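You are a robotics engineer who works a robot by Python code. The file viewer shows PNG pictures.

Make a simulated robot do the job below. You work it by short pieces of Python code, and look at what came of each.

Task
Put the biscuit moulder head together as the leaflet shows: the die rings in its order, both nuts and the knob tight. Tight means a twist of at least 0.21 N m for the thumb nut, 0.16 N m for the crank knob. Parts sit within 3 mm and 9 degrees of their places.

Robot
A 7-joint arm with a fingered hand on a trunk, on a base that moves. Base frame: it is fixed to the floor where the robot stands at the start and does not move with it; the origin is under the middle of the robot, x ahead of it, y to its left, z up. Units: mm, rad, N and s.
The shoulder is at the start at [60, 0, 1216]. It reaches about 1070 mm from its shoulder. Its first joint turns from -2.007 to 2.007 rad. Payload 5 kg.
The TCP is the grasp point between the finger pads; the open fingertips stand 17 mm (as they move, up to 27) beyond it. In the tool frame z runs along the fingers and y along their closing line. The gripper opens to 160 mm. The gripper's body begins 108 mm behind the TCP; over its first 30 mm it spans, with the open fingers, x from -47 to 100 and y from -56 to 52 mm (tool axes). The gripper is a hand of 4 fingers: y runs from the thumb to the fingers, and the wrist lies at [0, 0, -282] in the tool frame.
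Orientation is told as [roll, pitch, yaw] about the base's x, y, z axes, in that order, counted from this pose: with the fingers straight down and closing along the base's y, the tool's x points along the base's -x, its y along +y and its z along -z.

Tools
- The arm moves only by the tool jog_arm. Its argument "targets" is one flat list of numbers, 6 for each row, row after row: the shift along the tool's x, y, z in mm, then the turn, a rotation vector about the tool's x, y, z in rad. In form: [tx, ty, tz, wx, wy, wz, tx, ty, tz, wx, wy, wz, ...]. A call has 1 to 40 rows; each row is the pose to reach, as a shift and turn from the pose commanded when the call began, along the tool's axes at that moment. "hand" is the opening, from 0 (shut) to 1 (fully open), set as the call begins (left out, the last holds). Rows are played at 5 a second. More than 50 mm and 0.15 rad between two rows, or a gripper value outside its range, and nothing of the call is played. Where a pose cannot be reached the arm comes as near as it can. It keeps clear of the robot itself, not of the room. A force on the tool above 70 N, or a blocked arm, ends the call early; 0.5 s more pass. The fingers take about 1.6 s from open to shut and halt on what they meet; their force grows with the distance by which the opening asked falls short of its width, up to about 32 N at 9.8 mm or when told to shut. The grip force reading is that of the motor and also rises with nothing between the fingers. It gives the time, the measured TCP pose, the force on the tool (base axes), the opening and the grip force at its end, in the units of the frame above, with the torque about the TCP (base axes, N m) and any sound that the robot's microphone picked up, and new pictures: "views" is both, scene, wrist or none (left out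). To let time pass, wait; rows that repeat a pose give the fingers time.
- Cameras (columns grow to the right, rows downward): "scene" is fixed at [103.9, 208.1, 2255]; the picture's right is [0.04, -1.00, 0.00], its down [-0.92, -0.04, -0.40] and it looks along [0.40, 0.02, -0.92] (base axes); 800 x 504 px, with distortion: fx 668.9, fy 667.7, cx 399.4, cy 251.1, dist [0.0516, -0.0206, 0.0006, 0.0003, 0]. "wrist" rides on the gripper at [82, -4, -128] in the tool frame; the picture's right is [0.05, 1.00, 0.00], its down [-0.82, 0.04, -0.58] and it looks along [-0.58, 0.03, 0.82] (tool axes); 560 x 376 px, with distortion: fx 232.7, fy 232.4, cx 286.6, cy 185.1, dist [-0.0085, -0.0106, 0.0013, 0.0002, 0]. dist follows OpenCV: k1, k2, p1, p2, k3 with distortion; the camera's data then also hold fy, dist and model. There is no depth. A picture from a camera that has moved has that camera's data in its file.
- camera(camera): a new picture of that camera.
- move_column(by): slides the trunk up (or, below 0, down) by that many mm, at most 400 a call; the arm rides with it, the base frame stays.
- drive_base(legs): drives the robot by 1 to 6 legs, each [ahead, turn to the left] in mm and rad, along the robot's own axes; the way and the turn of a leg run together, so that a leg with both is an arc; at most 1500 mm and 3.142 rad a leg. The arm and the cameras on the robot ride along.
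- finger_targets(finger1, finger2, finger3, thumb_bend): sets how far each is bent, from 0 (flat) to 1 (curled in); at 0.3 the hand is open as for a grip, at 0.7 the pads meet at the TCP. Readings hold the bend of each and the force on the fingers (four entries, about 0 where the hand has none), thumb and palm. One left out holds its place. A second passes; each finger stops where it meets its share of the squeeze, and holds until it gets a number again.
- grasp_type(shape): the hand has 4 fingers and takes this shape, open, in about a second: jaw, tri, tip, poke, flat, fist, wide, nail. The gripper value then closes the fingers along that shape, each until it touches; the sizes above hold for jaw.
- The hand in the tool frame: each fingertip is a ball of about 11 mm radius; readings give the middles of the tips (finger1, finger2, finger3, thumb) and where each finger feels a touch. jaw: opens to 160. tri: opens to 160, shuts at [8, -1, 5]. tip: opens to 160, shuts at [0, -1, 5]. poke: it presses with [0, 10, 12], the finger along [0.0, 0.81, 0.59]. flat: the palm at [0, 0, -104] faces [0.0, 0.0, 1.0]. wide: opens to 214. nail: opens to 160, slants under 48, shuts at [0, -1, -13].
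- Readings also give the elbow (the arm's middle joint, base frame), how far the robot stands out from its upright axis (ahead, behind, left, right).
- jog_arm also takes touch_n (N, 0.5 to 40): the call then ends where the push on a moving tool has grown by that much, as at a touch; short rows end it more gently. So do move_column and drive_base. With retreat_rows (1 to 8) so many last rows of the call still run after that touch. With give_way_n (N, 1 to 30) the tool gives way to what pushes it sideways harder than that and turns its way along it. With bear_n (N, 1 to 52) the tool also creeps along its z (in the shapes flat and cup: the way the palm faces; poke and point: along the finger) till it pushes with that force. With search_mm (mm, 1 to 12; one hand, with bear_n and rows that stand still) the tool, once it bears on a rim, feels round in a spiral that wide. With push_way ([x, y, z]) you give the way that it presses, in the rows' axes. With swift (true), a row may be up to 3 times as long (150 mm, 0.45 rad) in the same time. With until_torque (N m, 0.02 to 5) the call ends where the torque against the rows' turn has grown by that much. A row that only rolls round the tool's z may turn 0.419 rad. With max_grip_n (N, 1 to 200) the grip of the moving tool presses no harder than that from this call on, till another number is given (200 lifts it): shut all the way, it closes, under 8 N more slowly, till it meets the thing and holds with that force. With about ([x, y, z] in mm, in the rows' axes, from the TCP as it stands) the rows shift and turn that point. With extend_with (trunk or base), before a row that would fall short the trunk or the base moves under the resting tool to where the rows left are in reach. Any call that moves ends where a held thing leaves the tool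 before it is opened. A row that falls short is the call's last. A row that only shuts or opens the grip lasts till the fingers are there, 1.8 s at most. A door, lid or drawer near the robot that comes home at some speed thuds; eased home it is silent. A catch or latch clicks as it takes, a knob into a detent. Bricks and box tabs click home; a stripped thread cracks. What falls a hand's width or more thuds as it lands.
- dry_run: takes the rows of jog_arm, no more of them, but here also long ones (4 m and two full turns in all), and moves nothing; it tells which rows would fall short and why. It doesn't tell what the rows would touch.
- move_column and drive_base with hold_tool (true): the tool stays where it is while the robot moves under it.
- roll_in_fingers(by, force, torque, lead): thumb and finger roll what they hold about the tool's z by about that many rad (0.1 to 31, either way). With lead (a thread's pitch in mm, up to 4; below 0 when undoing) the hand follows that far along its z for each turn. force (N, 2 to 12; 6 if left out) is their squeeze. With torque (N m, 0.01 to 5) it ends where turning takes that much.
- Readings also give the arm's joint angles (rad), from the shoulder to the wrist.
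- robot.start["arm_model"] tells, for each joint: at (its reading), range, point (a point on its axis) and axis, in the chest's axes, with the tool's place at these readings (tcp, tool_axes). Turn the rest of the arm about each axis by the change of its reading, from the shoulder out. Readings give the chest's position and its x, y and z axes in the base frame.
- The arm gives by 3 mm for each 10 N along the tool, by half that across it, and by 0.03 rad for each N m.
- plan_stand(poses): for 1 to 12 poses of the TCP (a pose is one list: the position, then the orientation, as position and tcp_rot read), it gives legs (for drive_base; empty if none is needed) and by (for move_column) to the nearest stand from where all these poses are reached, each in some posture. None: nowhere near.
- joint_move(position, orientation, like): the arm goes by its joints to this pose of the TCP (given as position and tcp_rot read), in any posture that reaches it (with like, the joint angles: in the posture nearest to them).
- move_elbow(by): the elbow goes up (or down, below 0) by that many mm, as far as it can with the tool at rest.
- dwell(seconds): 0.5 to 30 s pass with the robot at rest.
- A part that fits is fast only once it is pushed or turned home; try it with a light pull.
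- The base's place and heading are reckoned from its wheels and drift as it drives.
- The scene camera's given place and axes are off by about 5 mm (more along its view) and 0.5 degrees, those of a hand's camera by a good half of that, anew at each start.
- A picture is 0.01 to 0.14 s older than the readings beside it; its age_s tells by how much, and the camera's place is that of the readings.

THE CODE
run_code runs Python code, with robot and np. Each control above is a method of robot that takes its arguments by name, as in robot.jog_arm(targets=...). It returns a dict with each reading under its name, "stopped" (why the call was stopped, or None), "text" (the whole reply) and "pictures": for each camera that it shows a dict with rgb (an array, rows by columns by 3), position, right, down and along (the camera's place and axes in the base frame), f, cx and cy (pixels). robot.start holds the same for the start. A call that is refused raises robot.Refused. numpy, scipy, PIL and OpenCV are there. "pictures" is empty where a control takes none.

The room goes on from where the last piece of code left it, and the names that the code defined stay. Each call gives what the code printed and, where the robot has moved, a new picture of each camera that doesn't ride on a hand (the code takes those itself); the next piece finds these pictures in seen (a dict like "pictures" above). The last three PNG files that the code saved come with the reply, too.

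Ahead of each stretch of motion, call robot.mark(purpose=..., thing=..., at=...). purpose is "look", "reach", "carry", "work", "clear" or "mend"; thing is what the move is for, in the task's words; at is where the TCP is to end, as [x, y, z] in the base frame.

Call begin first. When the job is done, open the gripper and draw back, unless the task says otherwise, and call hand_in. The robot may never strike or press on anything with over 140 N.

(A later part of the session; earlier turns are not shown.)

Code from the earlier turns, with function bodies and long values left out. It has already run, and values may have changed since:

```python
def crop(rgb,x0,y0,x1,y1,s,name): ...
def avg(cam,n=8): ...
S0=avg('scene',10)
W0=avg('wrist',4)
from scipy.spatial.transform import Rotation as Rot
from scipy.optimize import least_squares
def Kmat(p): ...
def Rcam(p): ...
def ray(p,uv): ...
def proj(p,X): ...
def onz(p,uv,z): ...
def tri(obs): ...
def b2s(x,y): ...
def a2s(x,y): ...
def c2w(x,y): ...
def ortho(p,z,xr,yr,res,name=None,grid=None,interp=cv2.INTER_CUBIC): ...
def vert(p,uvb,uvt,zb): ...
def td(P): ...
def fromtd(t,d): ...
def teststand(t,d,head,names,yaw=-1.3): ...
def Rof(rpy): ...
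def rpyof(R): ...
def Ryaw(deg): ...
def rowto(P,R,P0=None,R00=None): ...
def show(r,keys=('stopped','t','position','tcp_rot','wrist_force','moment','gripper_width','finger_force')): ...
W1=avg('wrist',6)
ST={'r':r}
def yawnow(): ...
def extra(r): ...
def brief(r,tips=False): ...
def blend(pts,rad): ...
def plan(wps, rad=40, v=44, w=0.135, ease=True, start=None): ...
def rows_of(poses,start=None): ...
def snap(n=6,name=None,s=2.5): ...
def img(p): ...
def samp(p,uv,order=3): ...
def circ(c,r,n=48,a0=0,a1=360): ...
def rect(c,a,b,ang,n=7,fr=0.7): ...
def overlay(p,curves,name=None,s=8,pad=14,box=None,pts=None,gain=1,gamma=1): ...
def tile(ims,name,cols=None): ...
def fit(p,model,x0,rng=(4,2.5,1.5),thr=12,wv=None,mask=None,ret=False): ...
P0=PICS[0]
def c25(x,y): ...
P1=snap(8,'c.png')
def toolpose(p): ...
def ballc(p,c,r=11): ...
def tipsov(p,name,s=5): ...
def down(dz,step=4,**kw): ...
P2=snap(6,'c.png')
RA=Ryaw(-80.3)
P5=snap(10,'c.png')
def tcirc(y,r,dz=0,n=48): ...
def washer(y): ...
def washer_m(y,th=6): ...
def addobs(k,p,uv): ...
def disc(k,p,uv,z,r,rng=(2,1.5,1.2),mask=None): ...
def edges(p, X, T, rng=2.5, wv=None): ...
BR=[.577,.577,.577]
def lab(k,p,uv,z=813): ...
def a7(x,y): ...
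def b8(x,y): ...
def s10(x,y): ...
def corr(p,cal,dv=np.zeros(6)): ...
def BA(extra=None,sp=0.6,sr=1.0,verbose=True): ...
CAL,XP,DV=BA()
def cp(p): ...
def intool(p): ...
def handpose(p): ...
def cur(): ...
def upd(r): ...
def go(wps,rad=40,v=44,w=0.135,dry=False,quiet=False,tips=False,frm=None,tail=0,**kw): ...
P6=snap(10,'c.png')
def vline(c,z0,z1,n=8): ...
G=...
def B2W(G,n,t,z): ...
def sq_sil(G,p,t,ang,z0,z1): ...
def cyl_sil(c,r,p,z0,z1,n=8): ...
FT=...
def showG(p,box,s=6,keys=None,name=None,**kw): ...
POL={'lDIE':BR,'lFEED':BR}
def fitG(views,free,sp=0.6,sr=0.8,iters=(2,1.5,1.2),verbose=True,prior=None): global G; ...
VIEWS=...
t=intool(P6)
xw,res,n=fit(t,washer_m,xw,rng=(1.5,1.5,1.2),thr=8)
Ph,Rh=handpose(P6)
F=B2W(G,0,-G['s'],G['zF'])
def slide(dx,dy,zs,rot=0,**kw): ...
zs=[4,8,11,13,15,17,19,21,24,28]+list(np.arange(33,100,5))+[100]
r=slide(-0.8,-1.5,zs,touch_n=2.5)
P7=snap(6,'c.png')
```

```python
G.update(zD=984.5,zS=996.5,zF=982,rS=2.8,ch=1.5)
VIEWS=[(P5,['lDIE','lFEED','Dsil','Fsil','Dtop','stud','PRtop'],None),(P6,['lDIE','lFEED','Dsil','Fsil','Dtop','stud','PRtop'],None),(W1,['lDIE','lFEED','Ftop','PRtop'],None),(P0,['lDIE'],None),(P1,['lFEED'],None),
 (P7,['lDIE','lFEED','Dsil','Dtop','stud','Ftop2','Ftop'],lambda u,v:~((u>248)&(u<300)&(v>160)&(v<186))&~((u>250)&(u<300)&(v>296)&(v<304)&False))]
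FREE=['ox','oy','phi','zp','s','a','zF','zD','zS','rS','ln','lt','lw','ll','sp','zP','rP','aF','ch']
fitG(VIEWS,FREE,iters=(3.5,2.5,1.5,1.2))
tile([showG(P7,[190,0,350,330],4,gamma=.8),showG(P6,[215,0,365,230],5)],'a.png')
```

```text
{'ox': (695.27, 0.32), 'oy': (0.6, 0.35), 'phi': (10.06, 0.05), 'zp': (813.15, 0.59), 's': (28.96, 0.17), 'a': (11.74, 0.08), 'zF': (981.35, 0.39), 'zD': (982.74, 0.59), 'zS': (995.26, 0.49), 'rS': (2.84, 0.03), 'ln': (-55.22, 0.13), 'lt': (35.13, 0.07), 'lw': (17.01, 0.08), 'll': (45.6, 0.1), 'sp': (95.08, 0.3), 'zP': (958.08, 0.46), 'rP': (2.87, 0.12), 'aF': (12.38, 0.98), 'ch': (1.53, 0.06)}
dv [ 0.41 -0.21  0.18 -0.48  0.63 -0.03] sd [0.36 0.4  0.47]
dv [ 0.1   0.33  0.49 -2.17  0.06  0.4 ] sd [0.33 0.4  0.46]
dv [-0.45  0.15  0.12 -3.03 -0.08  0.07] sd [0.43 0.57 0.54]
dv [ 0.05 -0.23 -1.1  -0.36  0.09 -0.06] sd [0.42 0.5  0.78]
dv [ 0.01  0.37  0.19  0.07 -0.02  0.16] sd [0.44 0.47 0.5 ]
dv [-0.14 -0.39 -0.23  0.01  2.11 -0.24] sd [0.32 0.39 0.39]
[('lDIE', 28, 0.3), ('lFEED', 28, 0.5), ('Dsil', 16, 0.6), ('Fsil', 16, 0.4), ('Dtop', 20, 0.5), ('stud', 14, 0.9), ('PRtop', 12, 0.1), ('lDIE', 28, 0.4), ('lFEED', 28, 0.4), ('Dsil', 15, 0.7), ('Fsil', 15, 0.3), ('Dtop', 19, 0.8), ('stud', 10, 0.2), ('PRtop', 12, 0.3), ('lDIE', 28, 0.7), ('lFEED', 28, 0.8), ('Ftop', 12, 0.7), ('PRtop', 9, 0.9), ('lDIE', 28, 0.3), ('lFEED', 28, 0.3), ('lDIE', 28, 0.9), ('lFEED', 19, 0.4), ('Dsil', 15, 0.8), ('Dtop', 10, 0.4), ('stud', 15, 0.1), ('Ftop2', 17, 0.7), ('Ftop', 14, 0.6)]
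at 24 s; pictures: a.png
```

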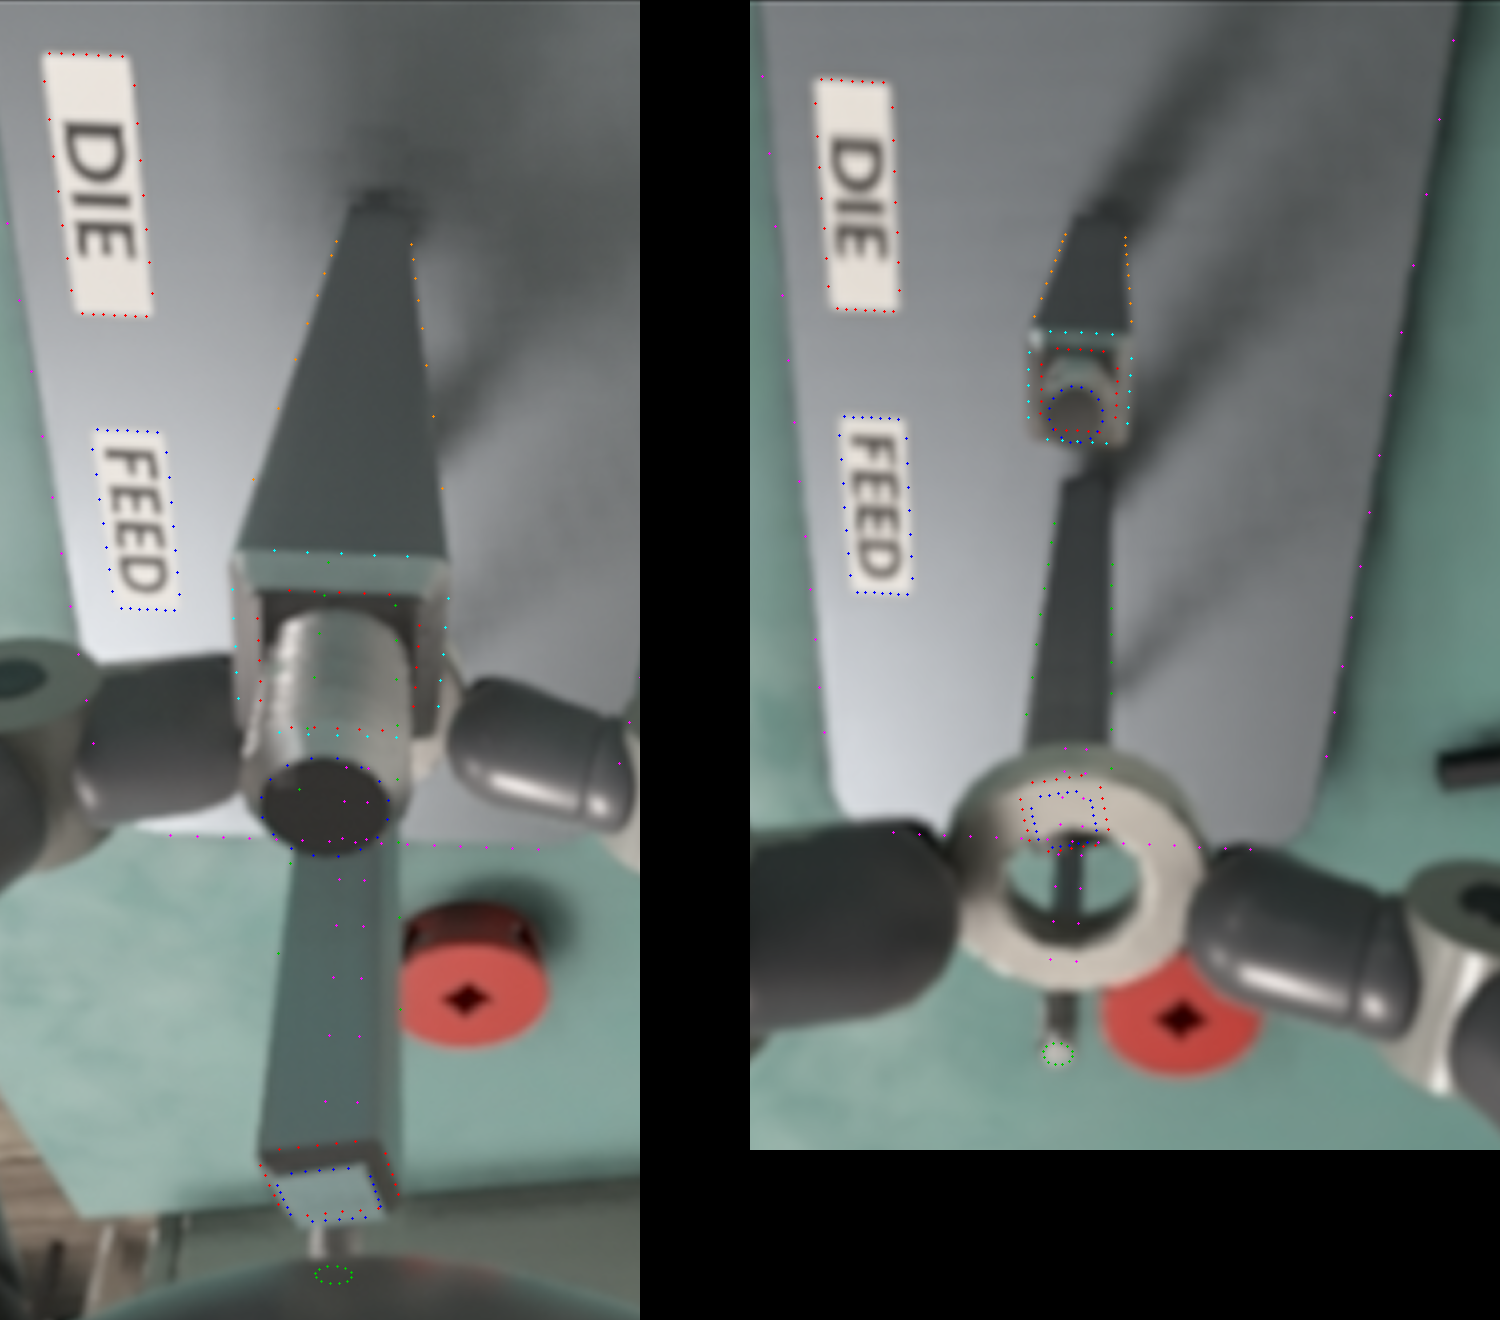

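```python
SC=corr(S0,CAL); ZT=799.
cs=[onz(SC,np.array(uv,float),ZT) for uv in [(232,452.5),(578,95),(177,208),(690,288)]]; print(cs)
# table front edge
e=onz(SC,np.array([a2s(470,1248),a2s(1400,945),b2s(915,1200),b2s(1250,1090)]),ZT); print(e)
d=e[3,:2]-e[0,:2]; d/=np.linalg.norm(d); t_t=-d; n_t=np.array([t_t[1],-t_t[0]]); D0=e[0,:2]@n_t; print(np.degrees(np.arctan2(n_t[1],n_t[0])),D0)
def td(P): P=np.array(P)[...,:2]; return np.stack([P@t_t,P@n_t-D0],-1)
print(td(cs))
print('table left edge',td(onz(SC,np.array([a2s(240,1230),a2s(95,700),a2s(30,330)]),ZT)))
print('baseboard floor',td(onz(W0,np.array([[487,20.],[484,70]]),0)), td(onz(SC,np.array([[230+215/4,420+230/4]]),0)))
for z in (60,80,100,120): print(z,td(onz(W0,np.array([[508,10.],[501,70]]),z)),td(onz(SC,np.array([[230+182/4,420+195/4],[230+198/4,420+280/4]]),z)))
Lb=onz(SC,np.array([[235.8,290.5],[409.3,237.5]]),ZT+2); print('leaf bottom',td(Lb),np.linalg.norm(Lb[0]-Lb[1]))
for z in (1020,1040,1060): Lt=onz(SC,np.array([[189.3,179.3],[387,125]]),z); print(z,td(Lt),np.linalg.norm(Lt[0]-Lt[1]))
PT={}
for k,uv,z,r_ in [('wL',a2s(368,588),805,18),('blue',a2s(1244,703),819,28),('green',a2s(927,927),819,28),('yellow',b2s(230,372),819,28),('pink',b2s(777,379),819,28),('red',b2s(977,692),819,28),('roll1',a2s(1069,467),852,27.5),('roll2',b2s(568,177),852,27.5),('nutL',a2s(690,957),811,15),('nutR',b2s(358,220),811,15),('bushL',a2s(411,1129),815,16),('bushR',a2s(1128,882),815,16),('cap',a2s(1048,357),816,13),('knob',b2s(399,366),816,16),('tubeL',a2s(616,420),916,9),('tubeR',a2s(774,372),916,9),('gearL',a2s(449,767),823,16),('gearR',a2s(857,687),823,16)]:
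    c=onz(SC,uv,z); x,res,n=fit(SC,lambda y:circ([y[0],y[1],z],y[2]),[c[0],c[1],r_],rng=(1.5,1.2),thr=5); PT[k]=np.array([x[0],x[1],z]); print(k,PT[k],round(x[2],1),td(x),x[:2]-c[:2])
t=intool(P2)
def onx(t,uv,x): d=ray(t,np.array(uv,float)); return t['position']+d*(x-t['position'][0])/d[0]
print('thumb knuckle',onx(t,c25(262,532),14),onx(t,c25(165,570),14),'mid',onx(t,c25(445,424),12),'finger',onx(t,c25(955,460),10))
```

```text
[array([252.72, 566.87, 799.  ]), array([1188.75, -202.3 ,  799.  ]), array([813.88, 784.36, 799.  ]), array([ 663.62, -425.65,  799.  ])]
[[ 282.92  483.97  799.  ]
 [ 428.54   95.4   799.  ]
 [ 528.28 -153.93  799.  ]
 [ 586.95 -305.77  799.  ]]
21.055817423544315 437.90859098092875
[[ 438.23    1.6 ]
 [-615.88  598.79]
 [ 439.58  603.43]
 [-635.65   28.47]]
table left edge [[439.66  37.98]
 [451.73 285.31]
 [444.42 472.96]]
baseboard floor [[438.99  74.6 ]
 [450.57 291.82]] [[456.23  23.31]]
60 [[481.5   47.89]
 [486.86 291.79]] [[466.16  48.65]
 [469.33 -15.5 ]]
80 [[466.3   44.03]
 [471.57 283.72]] [[463.29  45.75]
 [466.44 -17.81]]
100 [[451.11  40.16]
 [456.28 275.65]] [[460.43  42.85]
 [463.54 -20.13]]
120 [[435.91  36.29]
 [440.99 267.59]] [[457.57  39.94]
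 [460.65 -22.44]]
leaf bottom [[352.17 349.41]
 [-68.77 350.23]] 420.94467914017713
1020 [[358.72 529.23]
 [-75.29 527.13]] 434.01554249694067
1040 [[355.37 516.26]
 [-71.59 514.19]] 426.96425287805033
1060 [[352.01 503.29]
 [-67.89 501.25]] 419.91296325916
wL [568.74 565.05 805.  ] 18.0 [322.98 295.87] [ 0.18 -0.2 ]
blue [528.24 166.44 819.  ] 27.8 [-34.45 114.86] [-0.18 -0.57]
green [421.91 300.48 819.  ] 27.8 [128.84  63.79] [-0.27  0.09]
yellow [925.87 162.32 819.  ] 27.7 [-181.16  484.46] [0.05 0.6 ]
pink [ 933.88 -104.48  819.  ] 27.6 [-433.02  396.08] [0.44 0.05]
red [ 769.38 -191.27  819.  ] 27.5 [-454.92  211.38] [-0.06 -0.1 ]
roll1 [622.96 248.89 852.  ] 27.2 [  8.46 232.88] [-1.03 -0.23]
roll2 [1022.      0.62  852.  ] 27.0 [-366.6   516.08] [-1.5   0.26]
nutL [406.17 401.81 811.  ] 14.5 [229.06  85.51] [-0.17 -0.41]
nutR [1020.61  100.    811.  ] 14.3 [-273.36  550.49] [-0.04  0.27]
bushL [328.25 512.18 815.  ] 16.6 [360.05  52.44] [0.2 0.4]
bushR [447.16 215.42 815.  ] 16.2 [40.39 56.79] [0.39 0.63]
cap [689.17 263.14 816.  ] 11.2 [ -2.03 299.79] [-2.21  0.28]
knob [935.09  78.78 816.  ] 15.7 [-262.44  463.05] [ 0.53 -0.16]
tubeL [612.26 441.47 916.  ] 8.4 [192.02 292.08] [-0.5  -0.39]
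tubeR [638.4  375.95 916.  ] 8.6 [121.48 292.94] [ 0.42 -0.29]
gearL [481.13 515.01 823.  ] 14.7 [307.77 196.12] [-1.22  0.88]
gearR [527.31 338.74 823.  ] 14.4 [126.67 175.89] [0.69 0.26]
thumb knuckle [ 14.   -74.34 -55.35] [ 14.   -83.82 -64.89] mid [ 12.   -58.78 -15.61] finger [ 10.    58.83 -17.66]
at 24 s; pictures: none, as the robot has not moved
```

```python
def fromtd(t,d,z): return np.r_[t_t*t+n_t*(d+D0),z]
RAD={'wL':18,'blue':28,'green':28,'yellow':28,'pink':28,'red':28,'roll1':28,'roll2':28,'nutL':15,'nutR':15,'bushL':17,'bushR':17,'cap':13,'knob':16,'tubeL':9,'tubeR':9,'gearL':33,'gearR':33}
OBST={k:(PT[k][:2],RAD[k],PT[k][2]) for k in PT}
def shaft(k): return B2W(G,0,{'die':G['s'],'feed':-G['s'],'pL':G['sp'],'pR':-G['sp']}[k],{'die':G['zD'],'feed':G['zF'],'pL':G['zP'],'pR':G['zP']}[k])
OBST.update(die=(shaft('die')[:2],8.5,996),feed=(shaft('feed')[:2],8.5,983),pL=(shaft('pL')[:2],4,959),pR=(shaft('pR')[:2],4,959))
def handsph(tips,shape):
    S=[[0,0,-145,52],[0,0,-190,55],[0,0,-240,58],[0,0,-282,65],[75,-4,-135,28],[40,0,-138,32]]
    for i,t in enumerate(tips):
        t=np.array(t,float); sg=np.sign(t[1]); ay=abs(t[1]); rr=12 if i==3 else 11
        if ay>97: kn=np.array([t[0],sg*(45+.5*(ay-45)+8),-62]); mid=t+[0,-sg*8,-22]
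        elif shape=='nail' and ay<40: kn=np.array([t[0],sg*(64+.3*ay),-55]); mid=t+[0,sg*25,-4]
        else: kn=np.array([t[0],sg*(44+.52*ay),-48 if ay<70 else -55]); mid=t+[0,sg*max(2,(91-ay)*.2),-20]
        b=np.array([t[0],sg*40,-108])
        for q,r_ in ((t,rr),((t+mid)/2,rr),(mid,12),((mid+kn)/2,12),(kn,14),((kn+b)/2,14)): S.append([*q,r_])
    return np.array(S)
def clear(poses,tips=None,shape=None,skip=(),held=None,top=5):
    S=handsph(tips or ST['r']['fingertips'],shape or ST['r']['shape'])
    if held is not None: S=np.vstack([S,held])
    out={}
    pp=[cur()]+list(poses); dense=[]
    for (a,Ra),(b,Rb) in zip(pp[:-1],pp[1:]): dense+=[((a+b)/2,Rb),(b,Rb)]
    for i,(P,R) in enumerate(dense):
        X=P+S[:,:3]@R.T; r_=S[:,3]; T=td(X); D={}
        D['wall']=(460-T[:,0]-r_); D['back']=612-T[:,1]-r_; D['table']=X[:,2]-ZT-r_
        u=np.array([152,261])/302.; q=np.c_[T[:,1]-350,X[:,2]-ZT]; s=q@u; nn=q@np.array([-u[1],u[0]])
        D['leaf']=np.sqrt(np.maximum(np.maximum(T[:,0]-353,-69-T[:,0]),0)**2+np.maximum(np.maximum(s-302,-s),0)**2+nn**2)-r_
        D['counter']=np.hypot(np.maximum(T[:,0]+635,0),np.maximum(X[:,2]-915,0))-r_
        L=(X[:,:2]-[G['ox'],G['oy']])@Rot.from_euler('z',G['phi'],degrees=True).as_matrix()[:2,:2]
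        D['plate']=np.sqrt(np.maximum(np.abs(L[:,0])-75,0)**2+np.maximum(np.abs(L[:,1])-135,0)**2+np.maximum(X[:,2]-813,0)**2)-r_
        for k,(c,rad,zt) in OBST.items(): D[k]=np.hypot(np.maximum(np.linalg.norm(X[:,:2]-c,axis=1)-rad,0),np.maximum(X[:,2]-zt,0))-r_
        for k,v in D.items():
            if k not in skip and v.min()<out.get(k,(1e9,))[0]: out[k]=(round(float(v.min()),1),i//2,int(v.argmin()))
    o=sorted(out.items(),key=lambda a:a[1][0])[:top]; return o
NAILOPEN=[[30.0,124.6,-14.6],[0.0,32.9,-12.0],[-30.0,125.2,-15.2],[0.2,-35.9,-14.1]]
Rw=Ryaw(66.5); P=cur()[0]; w=PT['wL']; tg=w+Rw@[0,1.4,0]
wps=[([P[0],P[1],1045],RA),(fromtd(230,260,1010),Ryaw(60)),([tg[0],tg[1],930],Rw),([tg[0],tg[1],835],Rw)]
ps=plan(wps,50); print(len(ps),clear(ps,NAILOPEN)); print(clear(ps+[(np.array([tg[0],tg[1],799]),Rw)],NAILOPEN,top=9))
robot.mark(purpose='clear',thing='washer',at=[P[0],P[1],1045])
r=upd(robot.jog_arm(targets=[0.]*6*3,hand=46/160)); brief(r,True)
P8=snap(4,'c.png')
go(wps,50,dry=True)['text']
```

```text
28 [('feed', (13.9, 1, 24)), ('wall', (15.8, 25, 18)), ('die', (20.9, 0, 5)), ('leaf', (25.5, 27, 26)), ('wL', (34.1, 27, 12))]
[('table', (1.0, 28, 12)), ('wL', (6.4, 28, 12)), ('leaf', (7.4, 28, 26)), ('feed', (13.9, 1, 24)), ('wall', (15.8, 25, 18)), ('die', (20.9, 0, 5)), ('gearL', (31.5, 28, 9)), ('tubeL', (54.1, 28, 4)), ('pR', (59.7, 0, 24))]
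t 25.4 P [701.8, -26.6, 900.3] rpy [  0.   -0.2 -80.6] F [-1.4, 0.4, -0.2] M [0.02, 0.0, -0.03] w 47.5 gf 0.0 q [ 0.01  0.52  0.05  2.25 -0.18  0.44 -0.17] chestz 1215.9 ['mean force: [0.08, 0.15, 0.06]', "joints allow a turn about the tool's z of: [4.712, -3.491]"]
   tips [[30.0, 125.1, -14.9], [-0.2, 32.5, -12.3], [-29.5, 123.7, -13.9], [0.2, -36.1, -14.3]] ff [0.0, 0.0, 0.1, 0.1, 0.1, 0.1] bend [0.01, 0.63, 0.02, 0.46]
28 rows every row is in reach
fingertips at the last pose, as now bent (base frame): [[442.0, 588.0, 849.0], [538.0, 578.0, 846.0], [467.0, 642.0, 848.0], [602.0, 551.0, 848.0]]
at 25 s; pictures: scene, c.png
```

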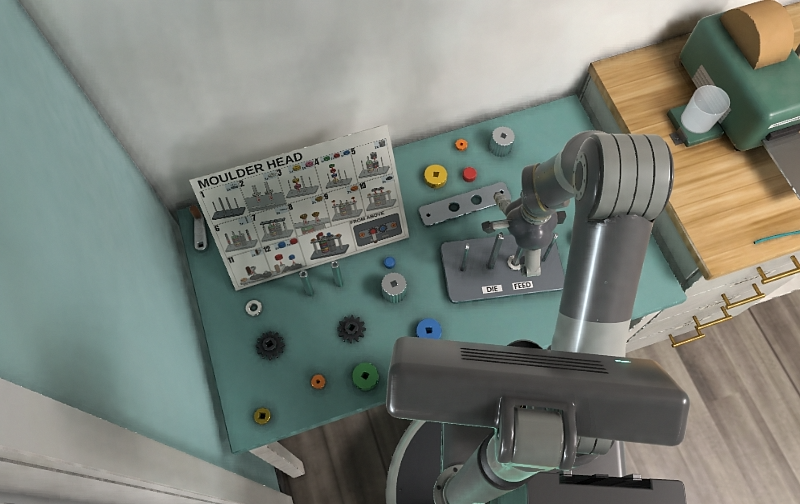

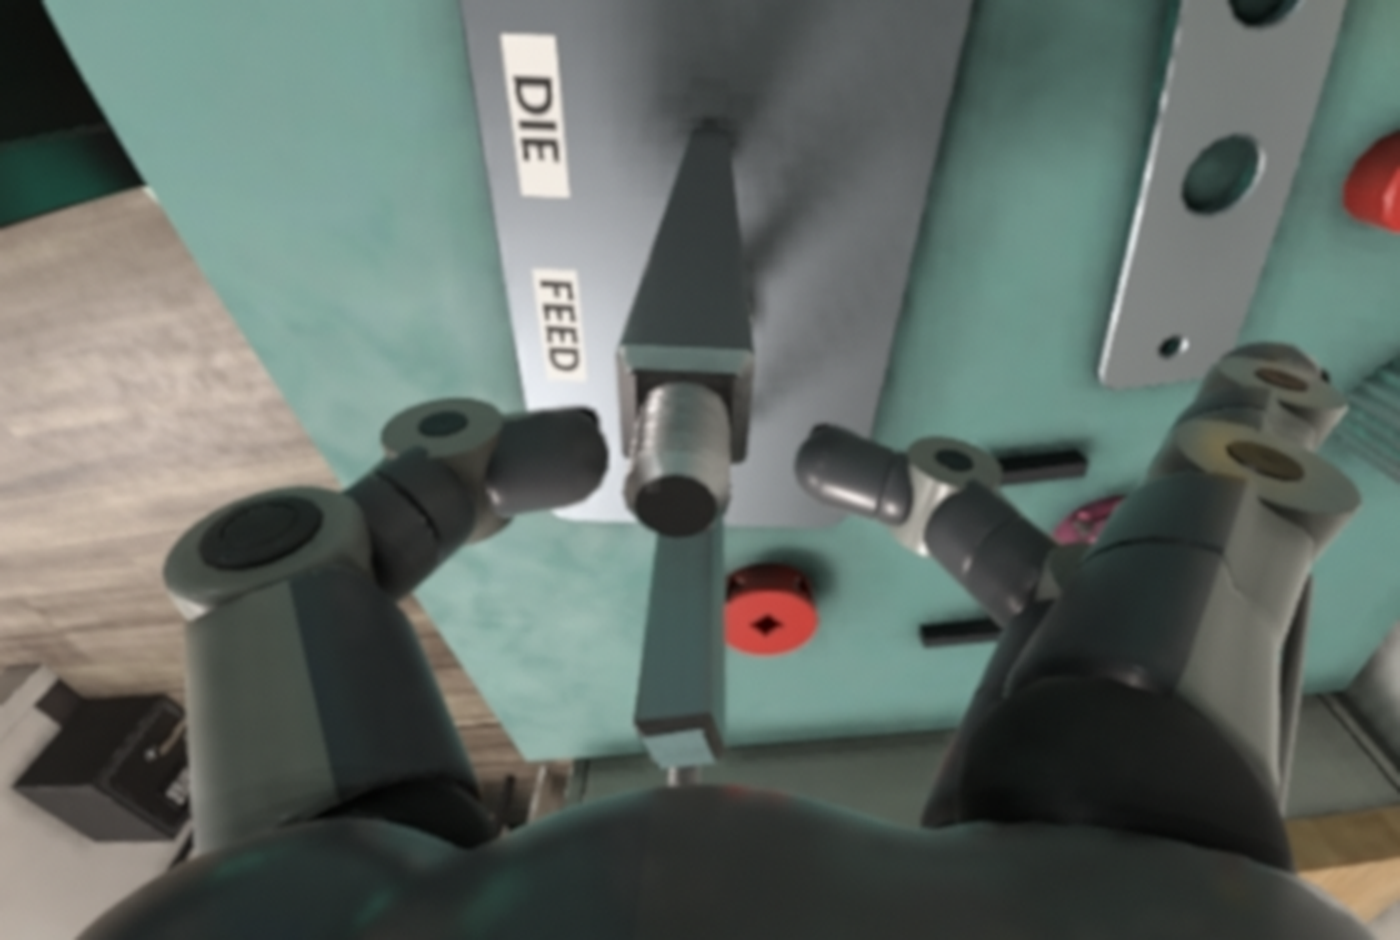

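```python
Rw=Ryaw(65); tg=w+Rw@[0,1.4,0]
wps=[([P[0],P[1],1045],RA),(fromtd(230,260,1010),Ryaw(58)),([tg[0],tg[1],930],Rw),([tg[0],tg[1],835],Rw)]
robot.mark(purpose='reach',thing='washer',at=[tg[0],tg[1],799])
r=go(wps,50,tips=True)
P9=snap(8,'c.png')
q=cp(P9); x,res,n=fit(q,lambda y:circ([y[0],y[1],805],y[2]),[w[0],w[1],18],rng=(8,4,2,1.5),wv=BR); print(x,res,n)
Ph,Rh=handpose(P9); print(Ph,Rh.T@(np.r_[x[:2],805]-Ph))
```

```text
t 31.6 P [568.6, 566.5, 834.5] rpy [-0.1 -0.2 64.9] F [-0.3, 0.1, -0.2] M [0.01, -0.01, 0.03] w 47.2 gf 0.2 q [-0.84  1.15  0.52  1.27 -0.9   1.03 -1.48] chestz 1215.9 ["joints allow a turn about the tool's z of: [5.585, -1.571]"]
   tips [[30.0, 125.1, -14.9], [-0.2, 32.5, -12.3], [-30.5, 123.5, -15.3], [0.2, -36.1, -14.3]] ff [0.1, 0.0, 0.0, 0.0, 0.0, 0.0] bend [0.01, 0.63, 0.02, 0.46]
[566.17 562.59  17.67] 0.29312313668930645 47
[569.34 566.34 832.64] [ 4.73  1.33 27.64]
at 32 s; pictures: scene, c.png
```

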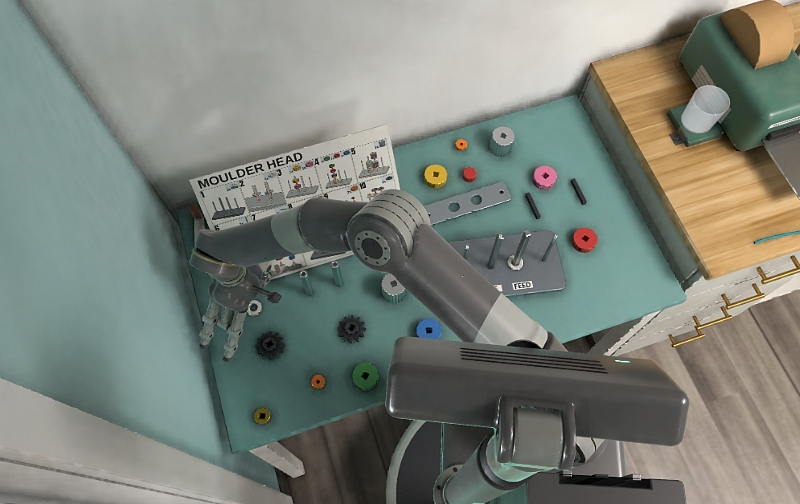

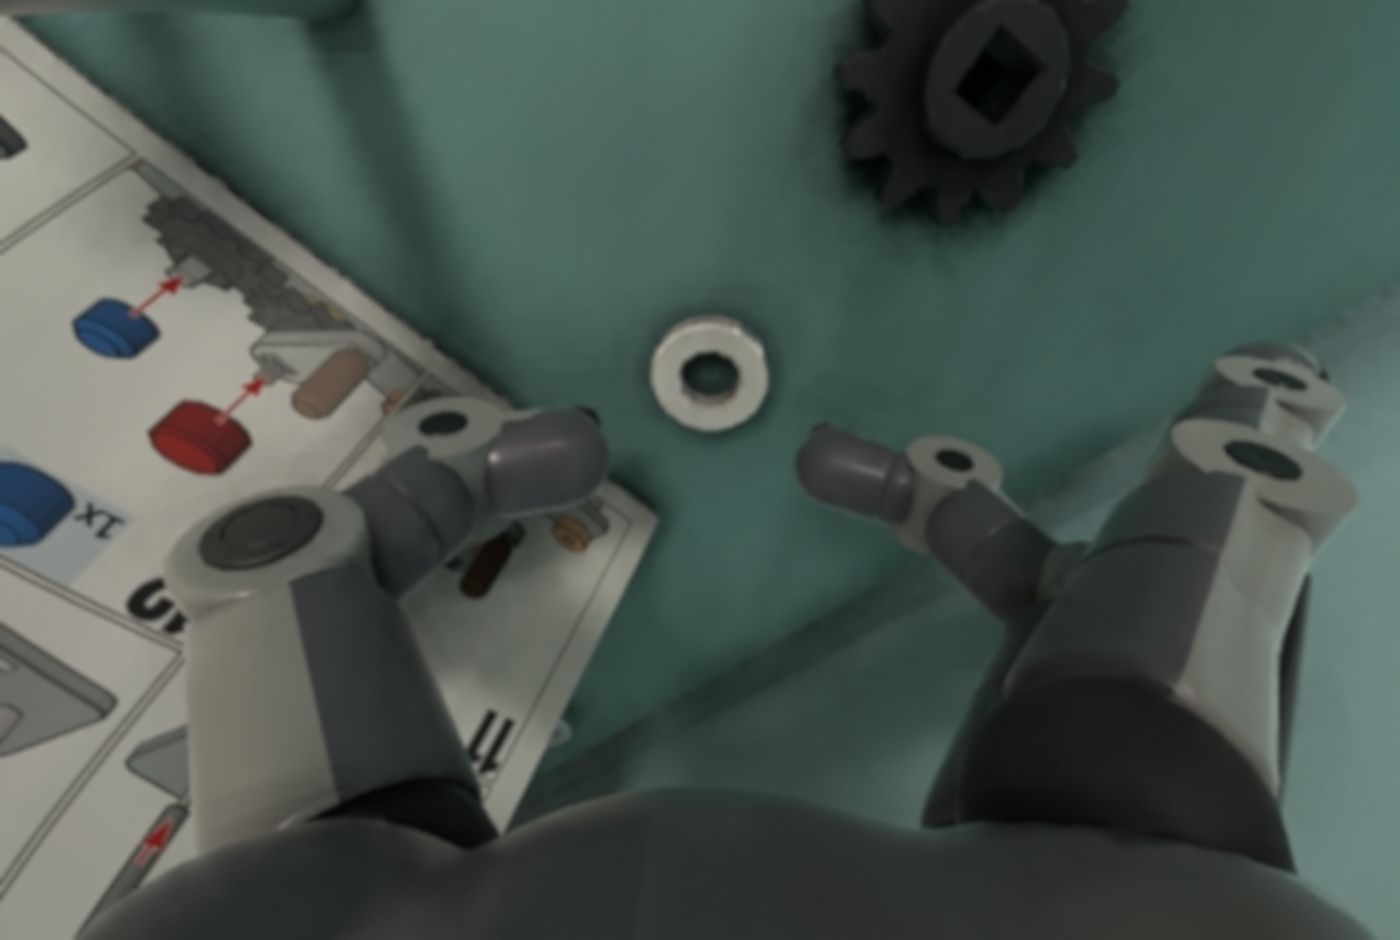

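```python
print('edge',td(onz(q,np.array([c25(1340,318),c25(1050,490),c25(600,730)]),ZT)),'leafcorner',td(onz(q,c25(657,515),ZT+2)),'tips',td(Ph+np.array(NAILOPEN)@Rh.T))
addobs('wL',P9,proj(q,[x[0],x[1],805])); addobs('wL',S0,proj(SC,PT['wL']))
r=slide(3.7,2.6,[5,10,15,20,25,28,31,33,35,37,39,41],touch_n=3); brief(r,True)
P10=snap(4,'a.png')
t=intool(P10); xw,res,n=fit(t,washer_m,[0,-1.3,-4,0,0],rng=(4,2,1.5,1.2),thr=8); print(xw,res,n)
```

```text
edge [[435.7  143.55]
 [437.41 236.56]
 [429.53 471.36]] leafcorner [349.81 345.36] tips [[393.19 188.99]
 [347.75 274.11]
 [435.15 231.89]
 [297.95 321.58]]
t 34.5 P [564.5, 562.8, 798.7] rpy [ 0.  -0.2 64.9] F [0.1, 0.4, 0.7] M [0.0, 0.02, 0.01] w 47.7 gf 0.2 q [-0.86  1.2   0.5   1.26 -0.9   0.97 -1.44] chestz 1215.9 ['touch: [-, [0.0, 26.7, -0.6], -, [-0.1, -31.9, -0.7]]', "joints allow a turn about the tool's z of: [5.585, -1.571]", "stopped in row 12: the force on the tool changed by as much as was asked; the commanded pose now lies on the row's line, as far along as the tool got"]
   tips [[30.0, 125.1, -14.9], [-0.2, 32.5, -12.3], [-30.5, 123.5, -15.3], [0.2, -36.1, -14.3]] ff [0.0, 0.8, 0.1, 0.0, 0.6, 0.1] bend [0.01, 0.63, 0.02, 0.46]
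[-1.76 -1.79 -3.89 -0.69  0.49] 0.19820132623557832 108
at 34 s; pictures: scene, a.png
```

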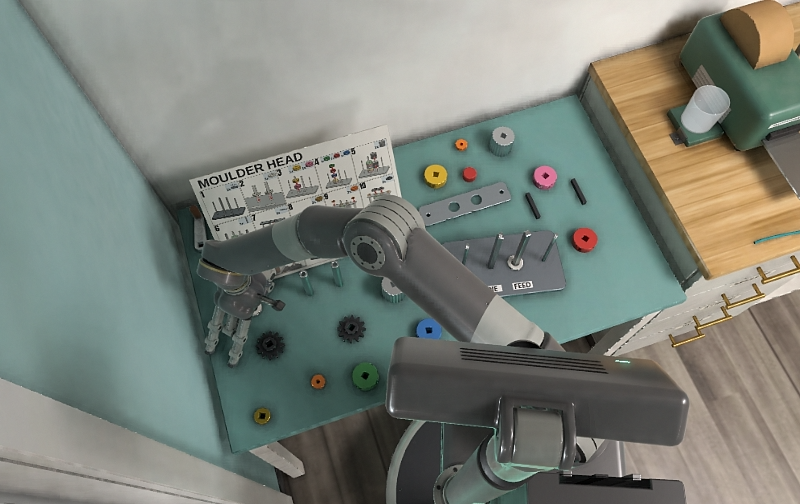

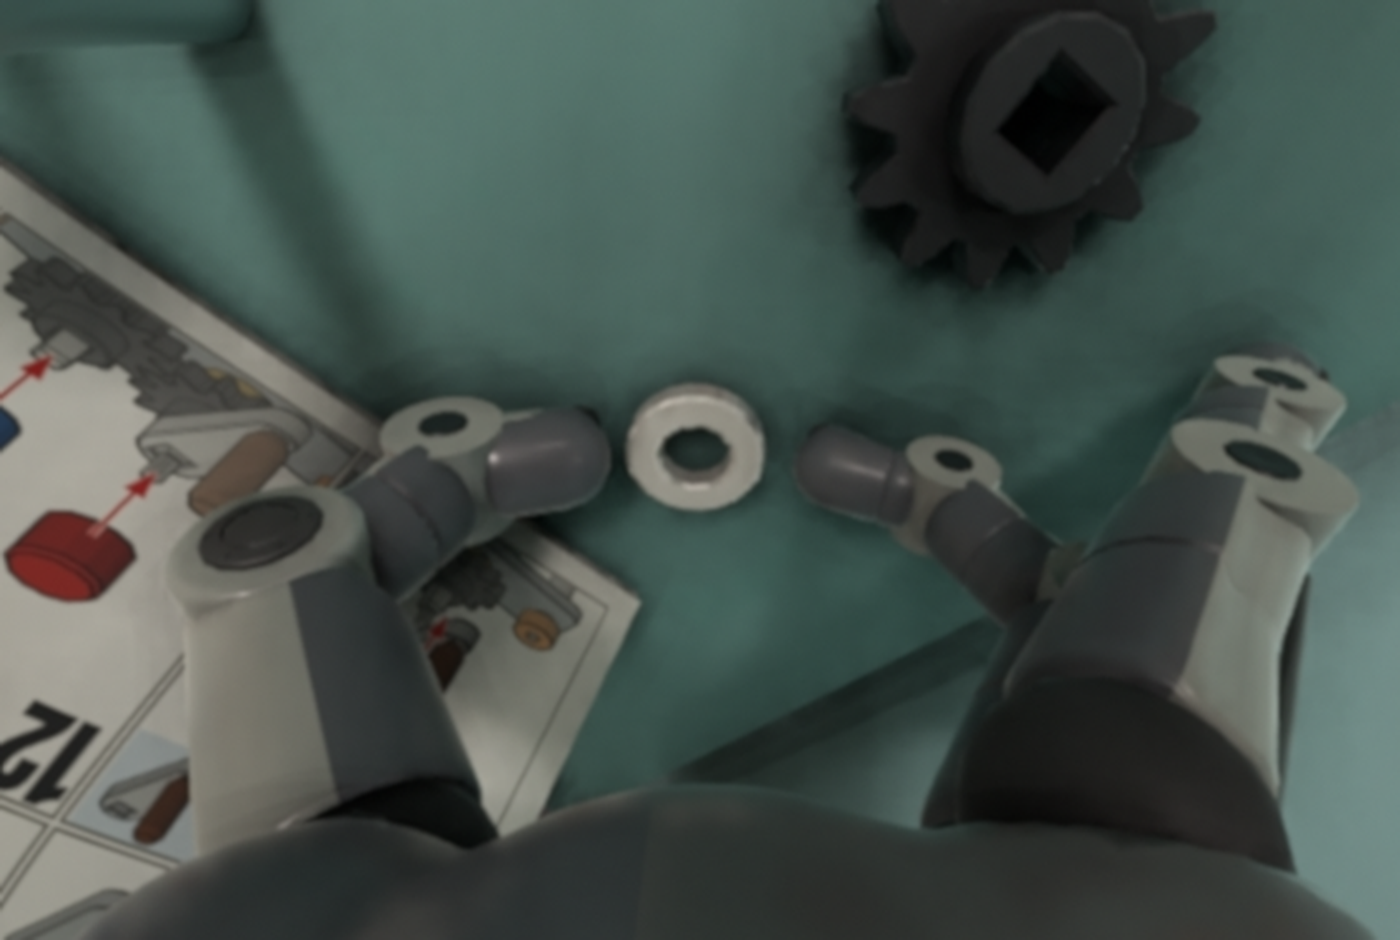

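```python
r=upd(robot.jog_arm(targets=[0.]*6*5,hand=0,max_grip_n=5,bear_n=3)); brief(r,True)
DIE=shaft('die'); RA=Ryaw(G['phi']-90)
robot.mark(purpose='carry',thing='washer',at=[DIE[0],DIE[1],900])
r=down(-24,8); brief(r,True)
def washer_m(y,th=6):
    A=[tcirc(y,17.6),tcirc(y,9.05),tcirc(y,17.6,th),tcirc(y,9.05,th)]
    a=np.arange(48)*7.5
    ms=[(np.abs(np.sin(np.radians(a)))<0.85),np.ones(48,bool),(np.cos(np.radians(a))>0.5),(np.cos(np.radians(a))<-0.6)]
    return np.vstack([x[0][m] for x,m in zip(A,ms)]),np.vstack([x[1][m] for x,m in zip(A,ms)])
P11=snap(4,'a.png'); t=intool(P11); xw,res,n=fit(t,washer_m,[0,-1.3,-3,0,0],rng=(4,2,1.5,1.2),thr=8); print(xw,res,n)
P=cur()[0]; tg=DIE-RA@[0.3,-1.2,0]
wps=[([P[0],P[1],930],Rw),(fromtd(200,255,1010),Ryaw(50)),([tg[0],tg[1]+60,1045],Ryaw(-72)),([tg[0],tg[1],1040],RA),([tg[0],tg[1],1012],RA)]
ps=plan(wps,50); print(len(ps),clear(ps,skip=('wL',)))
if 22<r['gripper_width']<36:
    r=go(wps,50,tips=True); P12=snap(8,'c.png')
```

```text
t 36.6 P [563.6, 564.0, 800.6] rpy [ 1.  -0.1 64.9] F [-2.1, 1.1, 4.1] M [0.27, 0.51, 0.02] w 27.3 gf 5.0 q [-0.84  1.2   0.51  1.26 -0.9   0.97 -1.45] chestz 1215.9 ['mean force: [-2.05, 0.9, 4.56]', 'touch: [[29.7, 113.1, 2.9], [-1.3, 14.8, -8.5], [-29.7, 112.2, 2.8], [1.6, -19.8, -3.2]]', "joints allow a turn about the tool's z of: [5.585, -1.571]"]
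   tips [[29.8, 113.3, -6.5], [-0.2, 21.6, -11.7], [-29.7, 111.8, -4.3], [0.2, -29.4, -14.0]] ff [2.1, 3.4, 3.0, 0.0, 3.4, 0.0] bend [0.1, 0.7, 0.13, 0.52]
t 37.6 P [564.0, 561.7, 822.8] rpy [ 0.  -0.1 64.9] F [-0.7, 1.2, 0.3] M [0.02, -0.05, 0.04] w 26.8 gf 5.3 q [-0.85  1.16  0.51  1.29 -0.9   1.   -1.45] chestz 1215.9 ['touch: [-, [-1.5, 14.9, -7.9], -, [0.9, -19.7, -2.9]]', "joints allow a turn about the tool's z of: [5.585, -1.571]"]
   tips [[30.3, 109.7, -3.1], [0.4, 23.3, -12.8], [-30.1, 100.1, 2.3], [0.0, -27.4, -13.1]] ff [0.0, 4.0, 0.0, 0.0, 4.2, 0.0] bend [0.13, 0.7, 0.22, 0.52]
[ 0.34 -2.05 -6.43 -6.26  0.12] 0.2197003756842771 97
25 [('table', (20.3, 0, 18)), ('die', (21.9, 24, 12)), ('gearL', (29.9, 0, 6)), ('leaf', (33.8, 0, 26)), ('wall', (34.5, 0, 18))]
t 42.9 P [690.8, 29.5, 1011.5] rpy [ -0.2  -0.3 -79.9] F [0.5, -0.5, 0.1] M [0.0, 0.01, -0.02] w 25.3 gf 4.9 q [-0.11  0.24  0.07  2.24 -0.23  0.76 -0.16] chestz 1215.9 ['touch: [-, [-0.8, 15.3, -7.0], -, [1.4, -18.9, -1.9]]', "joints allow a turn about the tool's z of: [5.236, -3.491]"]
   tips [[30.3, 109.7, -3.1], [-0.1, 22.9, -10.9], [-30.1, 100.1, 2.3], [0.3, -28.1, -14.5]] ff [0.0, 3.4, 0.0, 0.0, 3.9, 0.0] bend [0.13, 0.69, 0.22, 0.52]
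at 43 s; pictures: scene, a.png, c.png
```

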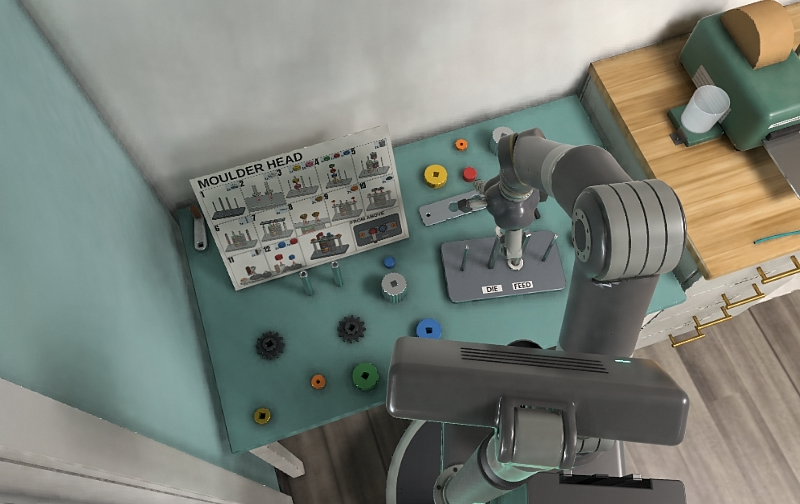

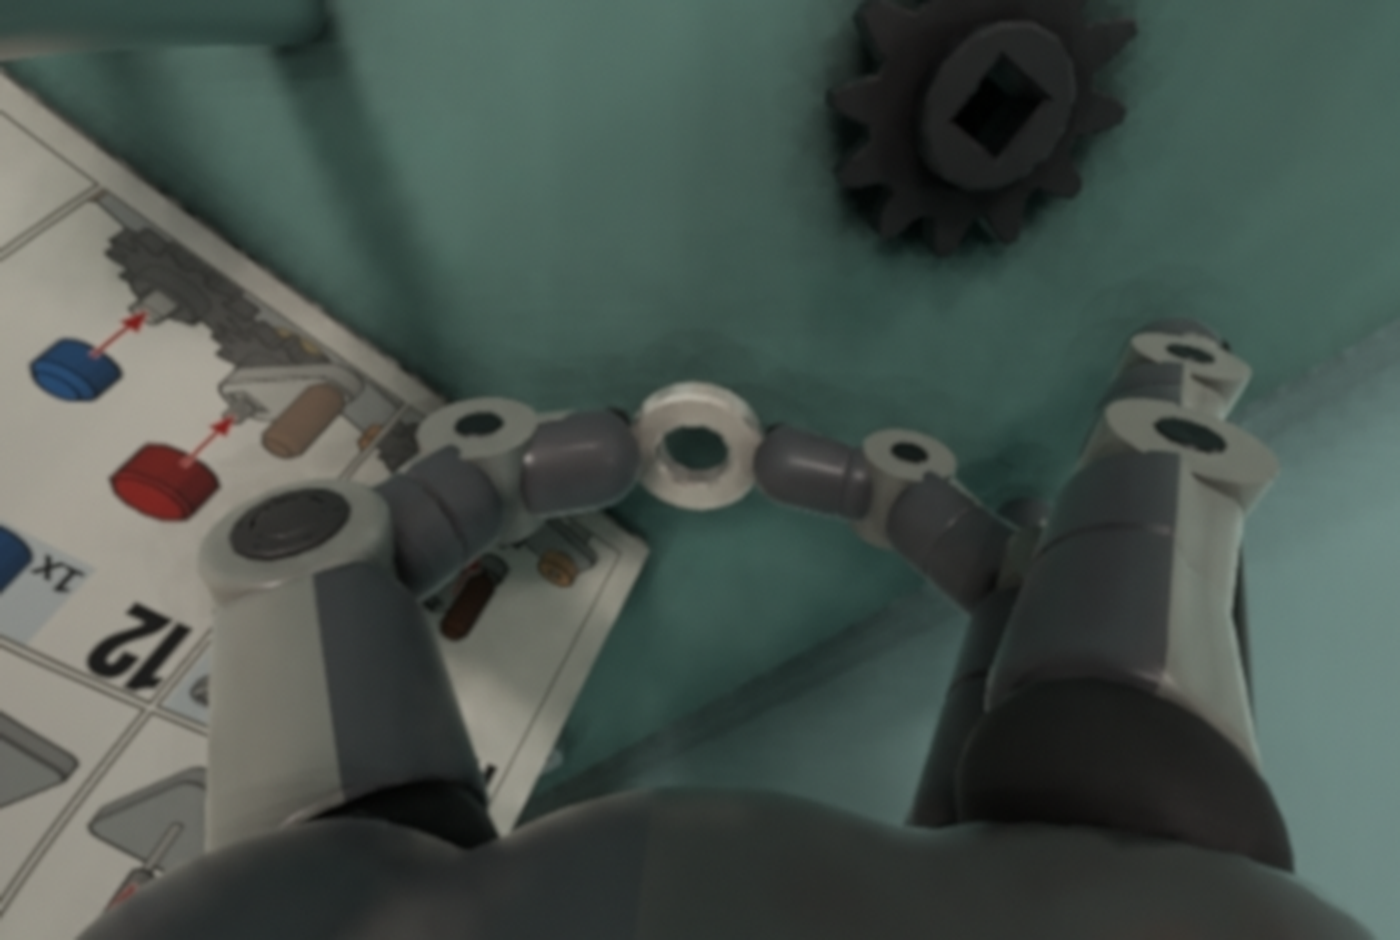

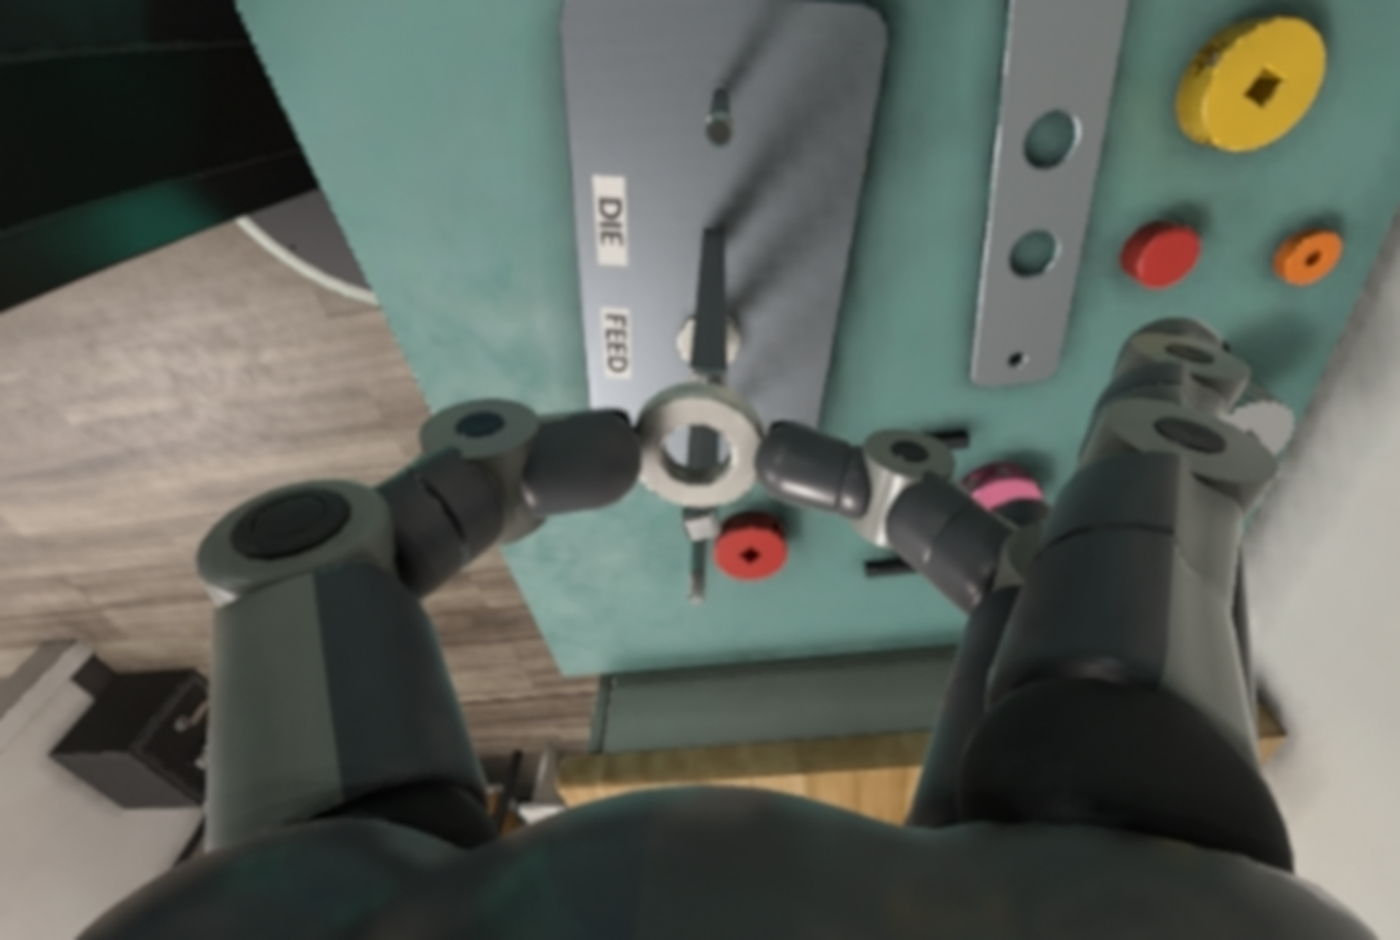

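```python
def loc(p,keys,mk=None,name='a.png',box=[215,20,365,260],s=4):
    fitG([(p,keys,mk)],[],sp=0.8,sr=0.8,iters=(2.5,1.5,1.2))
    if name: showG(p,box,s,keys=keys,name=name)
    Ph,Rh=handpose(p); print('hand',Ph,np.degrees(rpyof(Rh))); return Ph,Rh
Ph,Rh=loc(P12,['lDIE','lFEED','Dsil','PLtop','Ftop2'],lambda u,v:(v<148)|(v>204))
t=intool(P12); xw,res,n=fit(t,washer_m,xw,rng=(2,1.5,1.2),thr=8); print(xw,res,n)
overlay(t,[washer_m(xw)[0]],'b.png',9,box=[245,140,320,215])
print(Rh.T@(DIE-Ph))
```

```text
{}
dv [ 0.34  0.09  0.36 -0.43  0.65 -0.26] sd [0.22 0.23 0.36]
[('lDIE', 28, 0.3), ('lFEED', 16, 0.7), ('Dsil', 16, 0.7), ('PLtop', 10, 0.3), ('Ftop2', 18, 0.6)]
hand [ 689.65   28.75 1011.63] [ -0.26  -0.41 -79.96]
[ 0.97 -1.79 -7.84 -4.19  3.83] 0.3985431913604358 95
[ 0.47  0.76 28.89]
at 43 s; pictures: a.png, b.png
```

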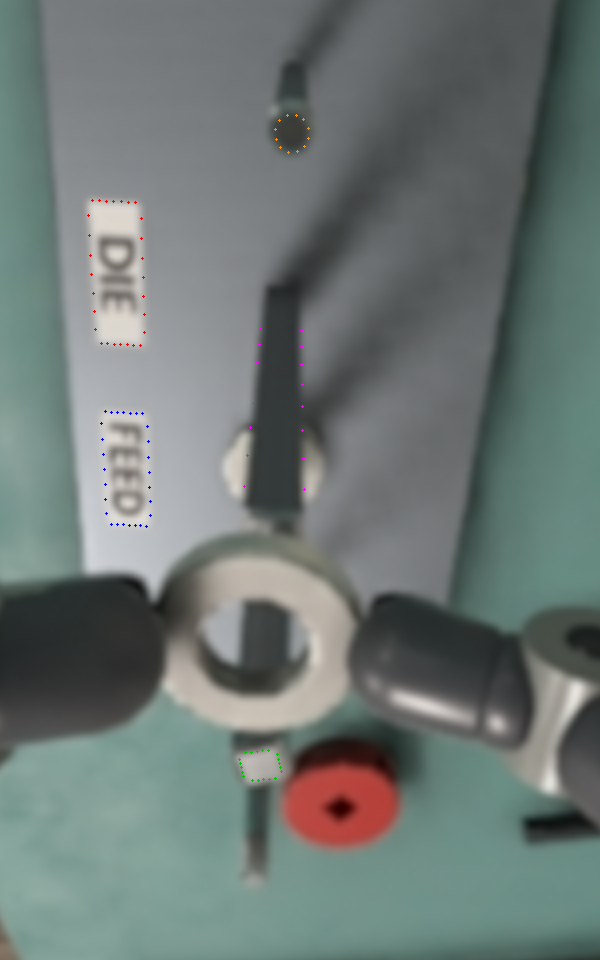

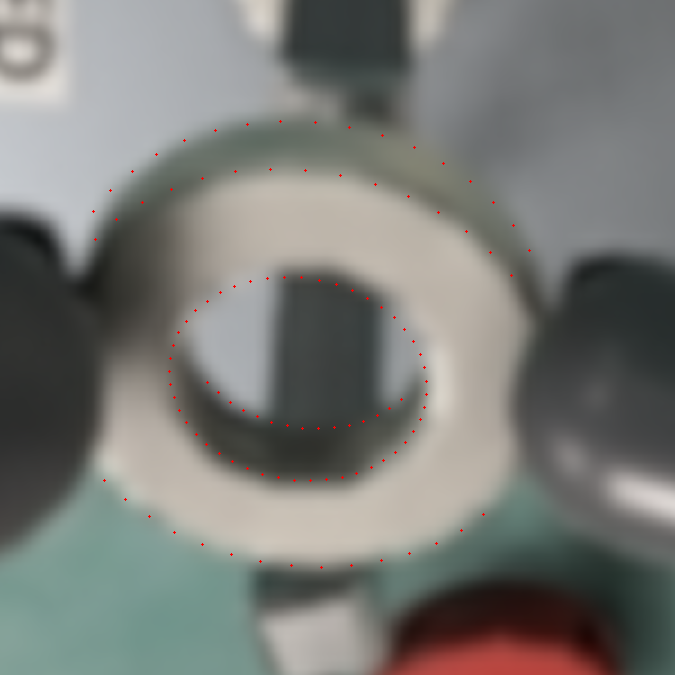

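```python
zs=[5,10,15,20,24,27,29,31,33,35,38,42]+list(np.arange(47,113,5))+[114]
r=slide(-0.1,2.2,zs,touch_n=2.5); brief(r,True)
P13=snap(6,'c.png')
```

```text
t 45.1 P [693.5, 31.1, 983.9] rpy [ -0.1   0.2 -79.8] F [-0.1, 0.3, -0.8] M [0.03, 0.02, -0.02] w 26.3 gf 5.7 q [-0.11  0.31  0.07  2.25 -0.21  0.68 -0.14] chestz 1215.9 ['touch: [-, [-0.9, 15.0, -6.3], -, [1.3, -19.8, -2.6]]', "joints allow a turn about the tool's z of: [5.061, -3.491]", "stopped in row 8: the force on the tool changed by as much as was asked; the commanded pose now lies on the row's line, as far along as the tool got"]
   tips [[30.3, 109.7, -3.1], [0.0, 23.0, -12.6], [-30.1, 100.1, 2.3], [0.3, -28.1, -14.5]] ff [0.0, 4.3, 0.0, 0.0, 5.6, 0.0] bend [0.13, 0.7, 0.22, 0.52]
at 45 s; pictures: scene, c.png
```

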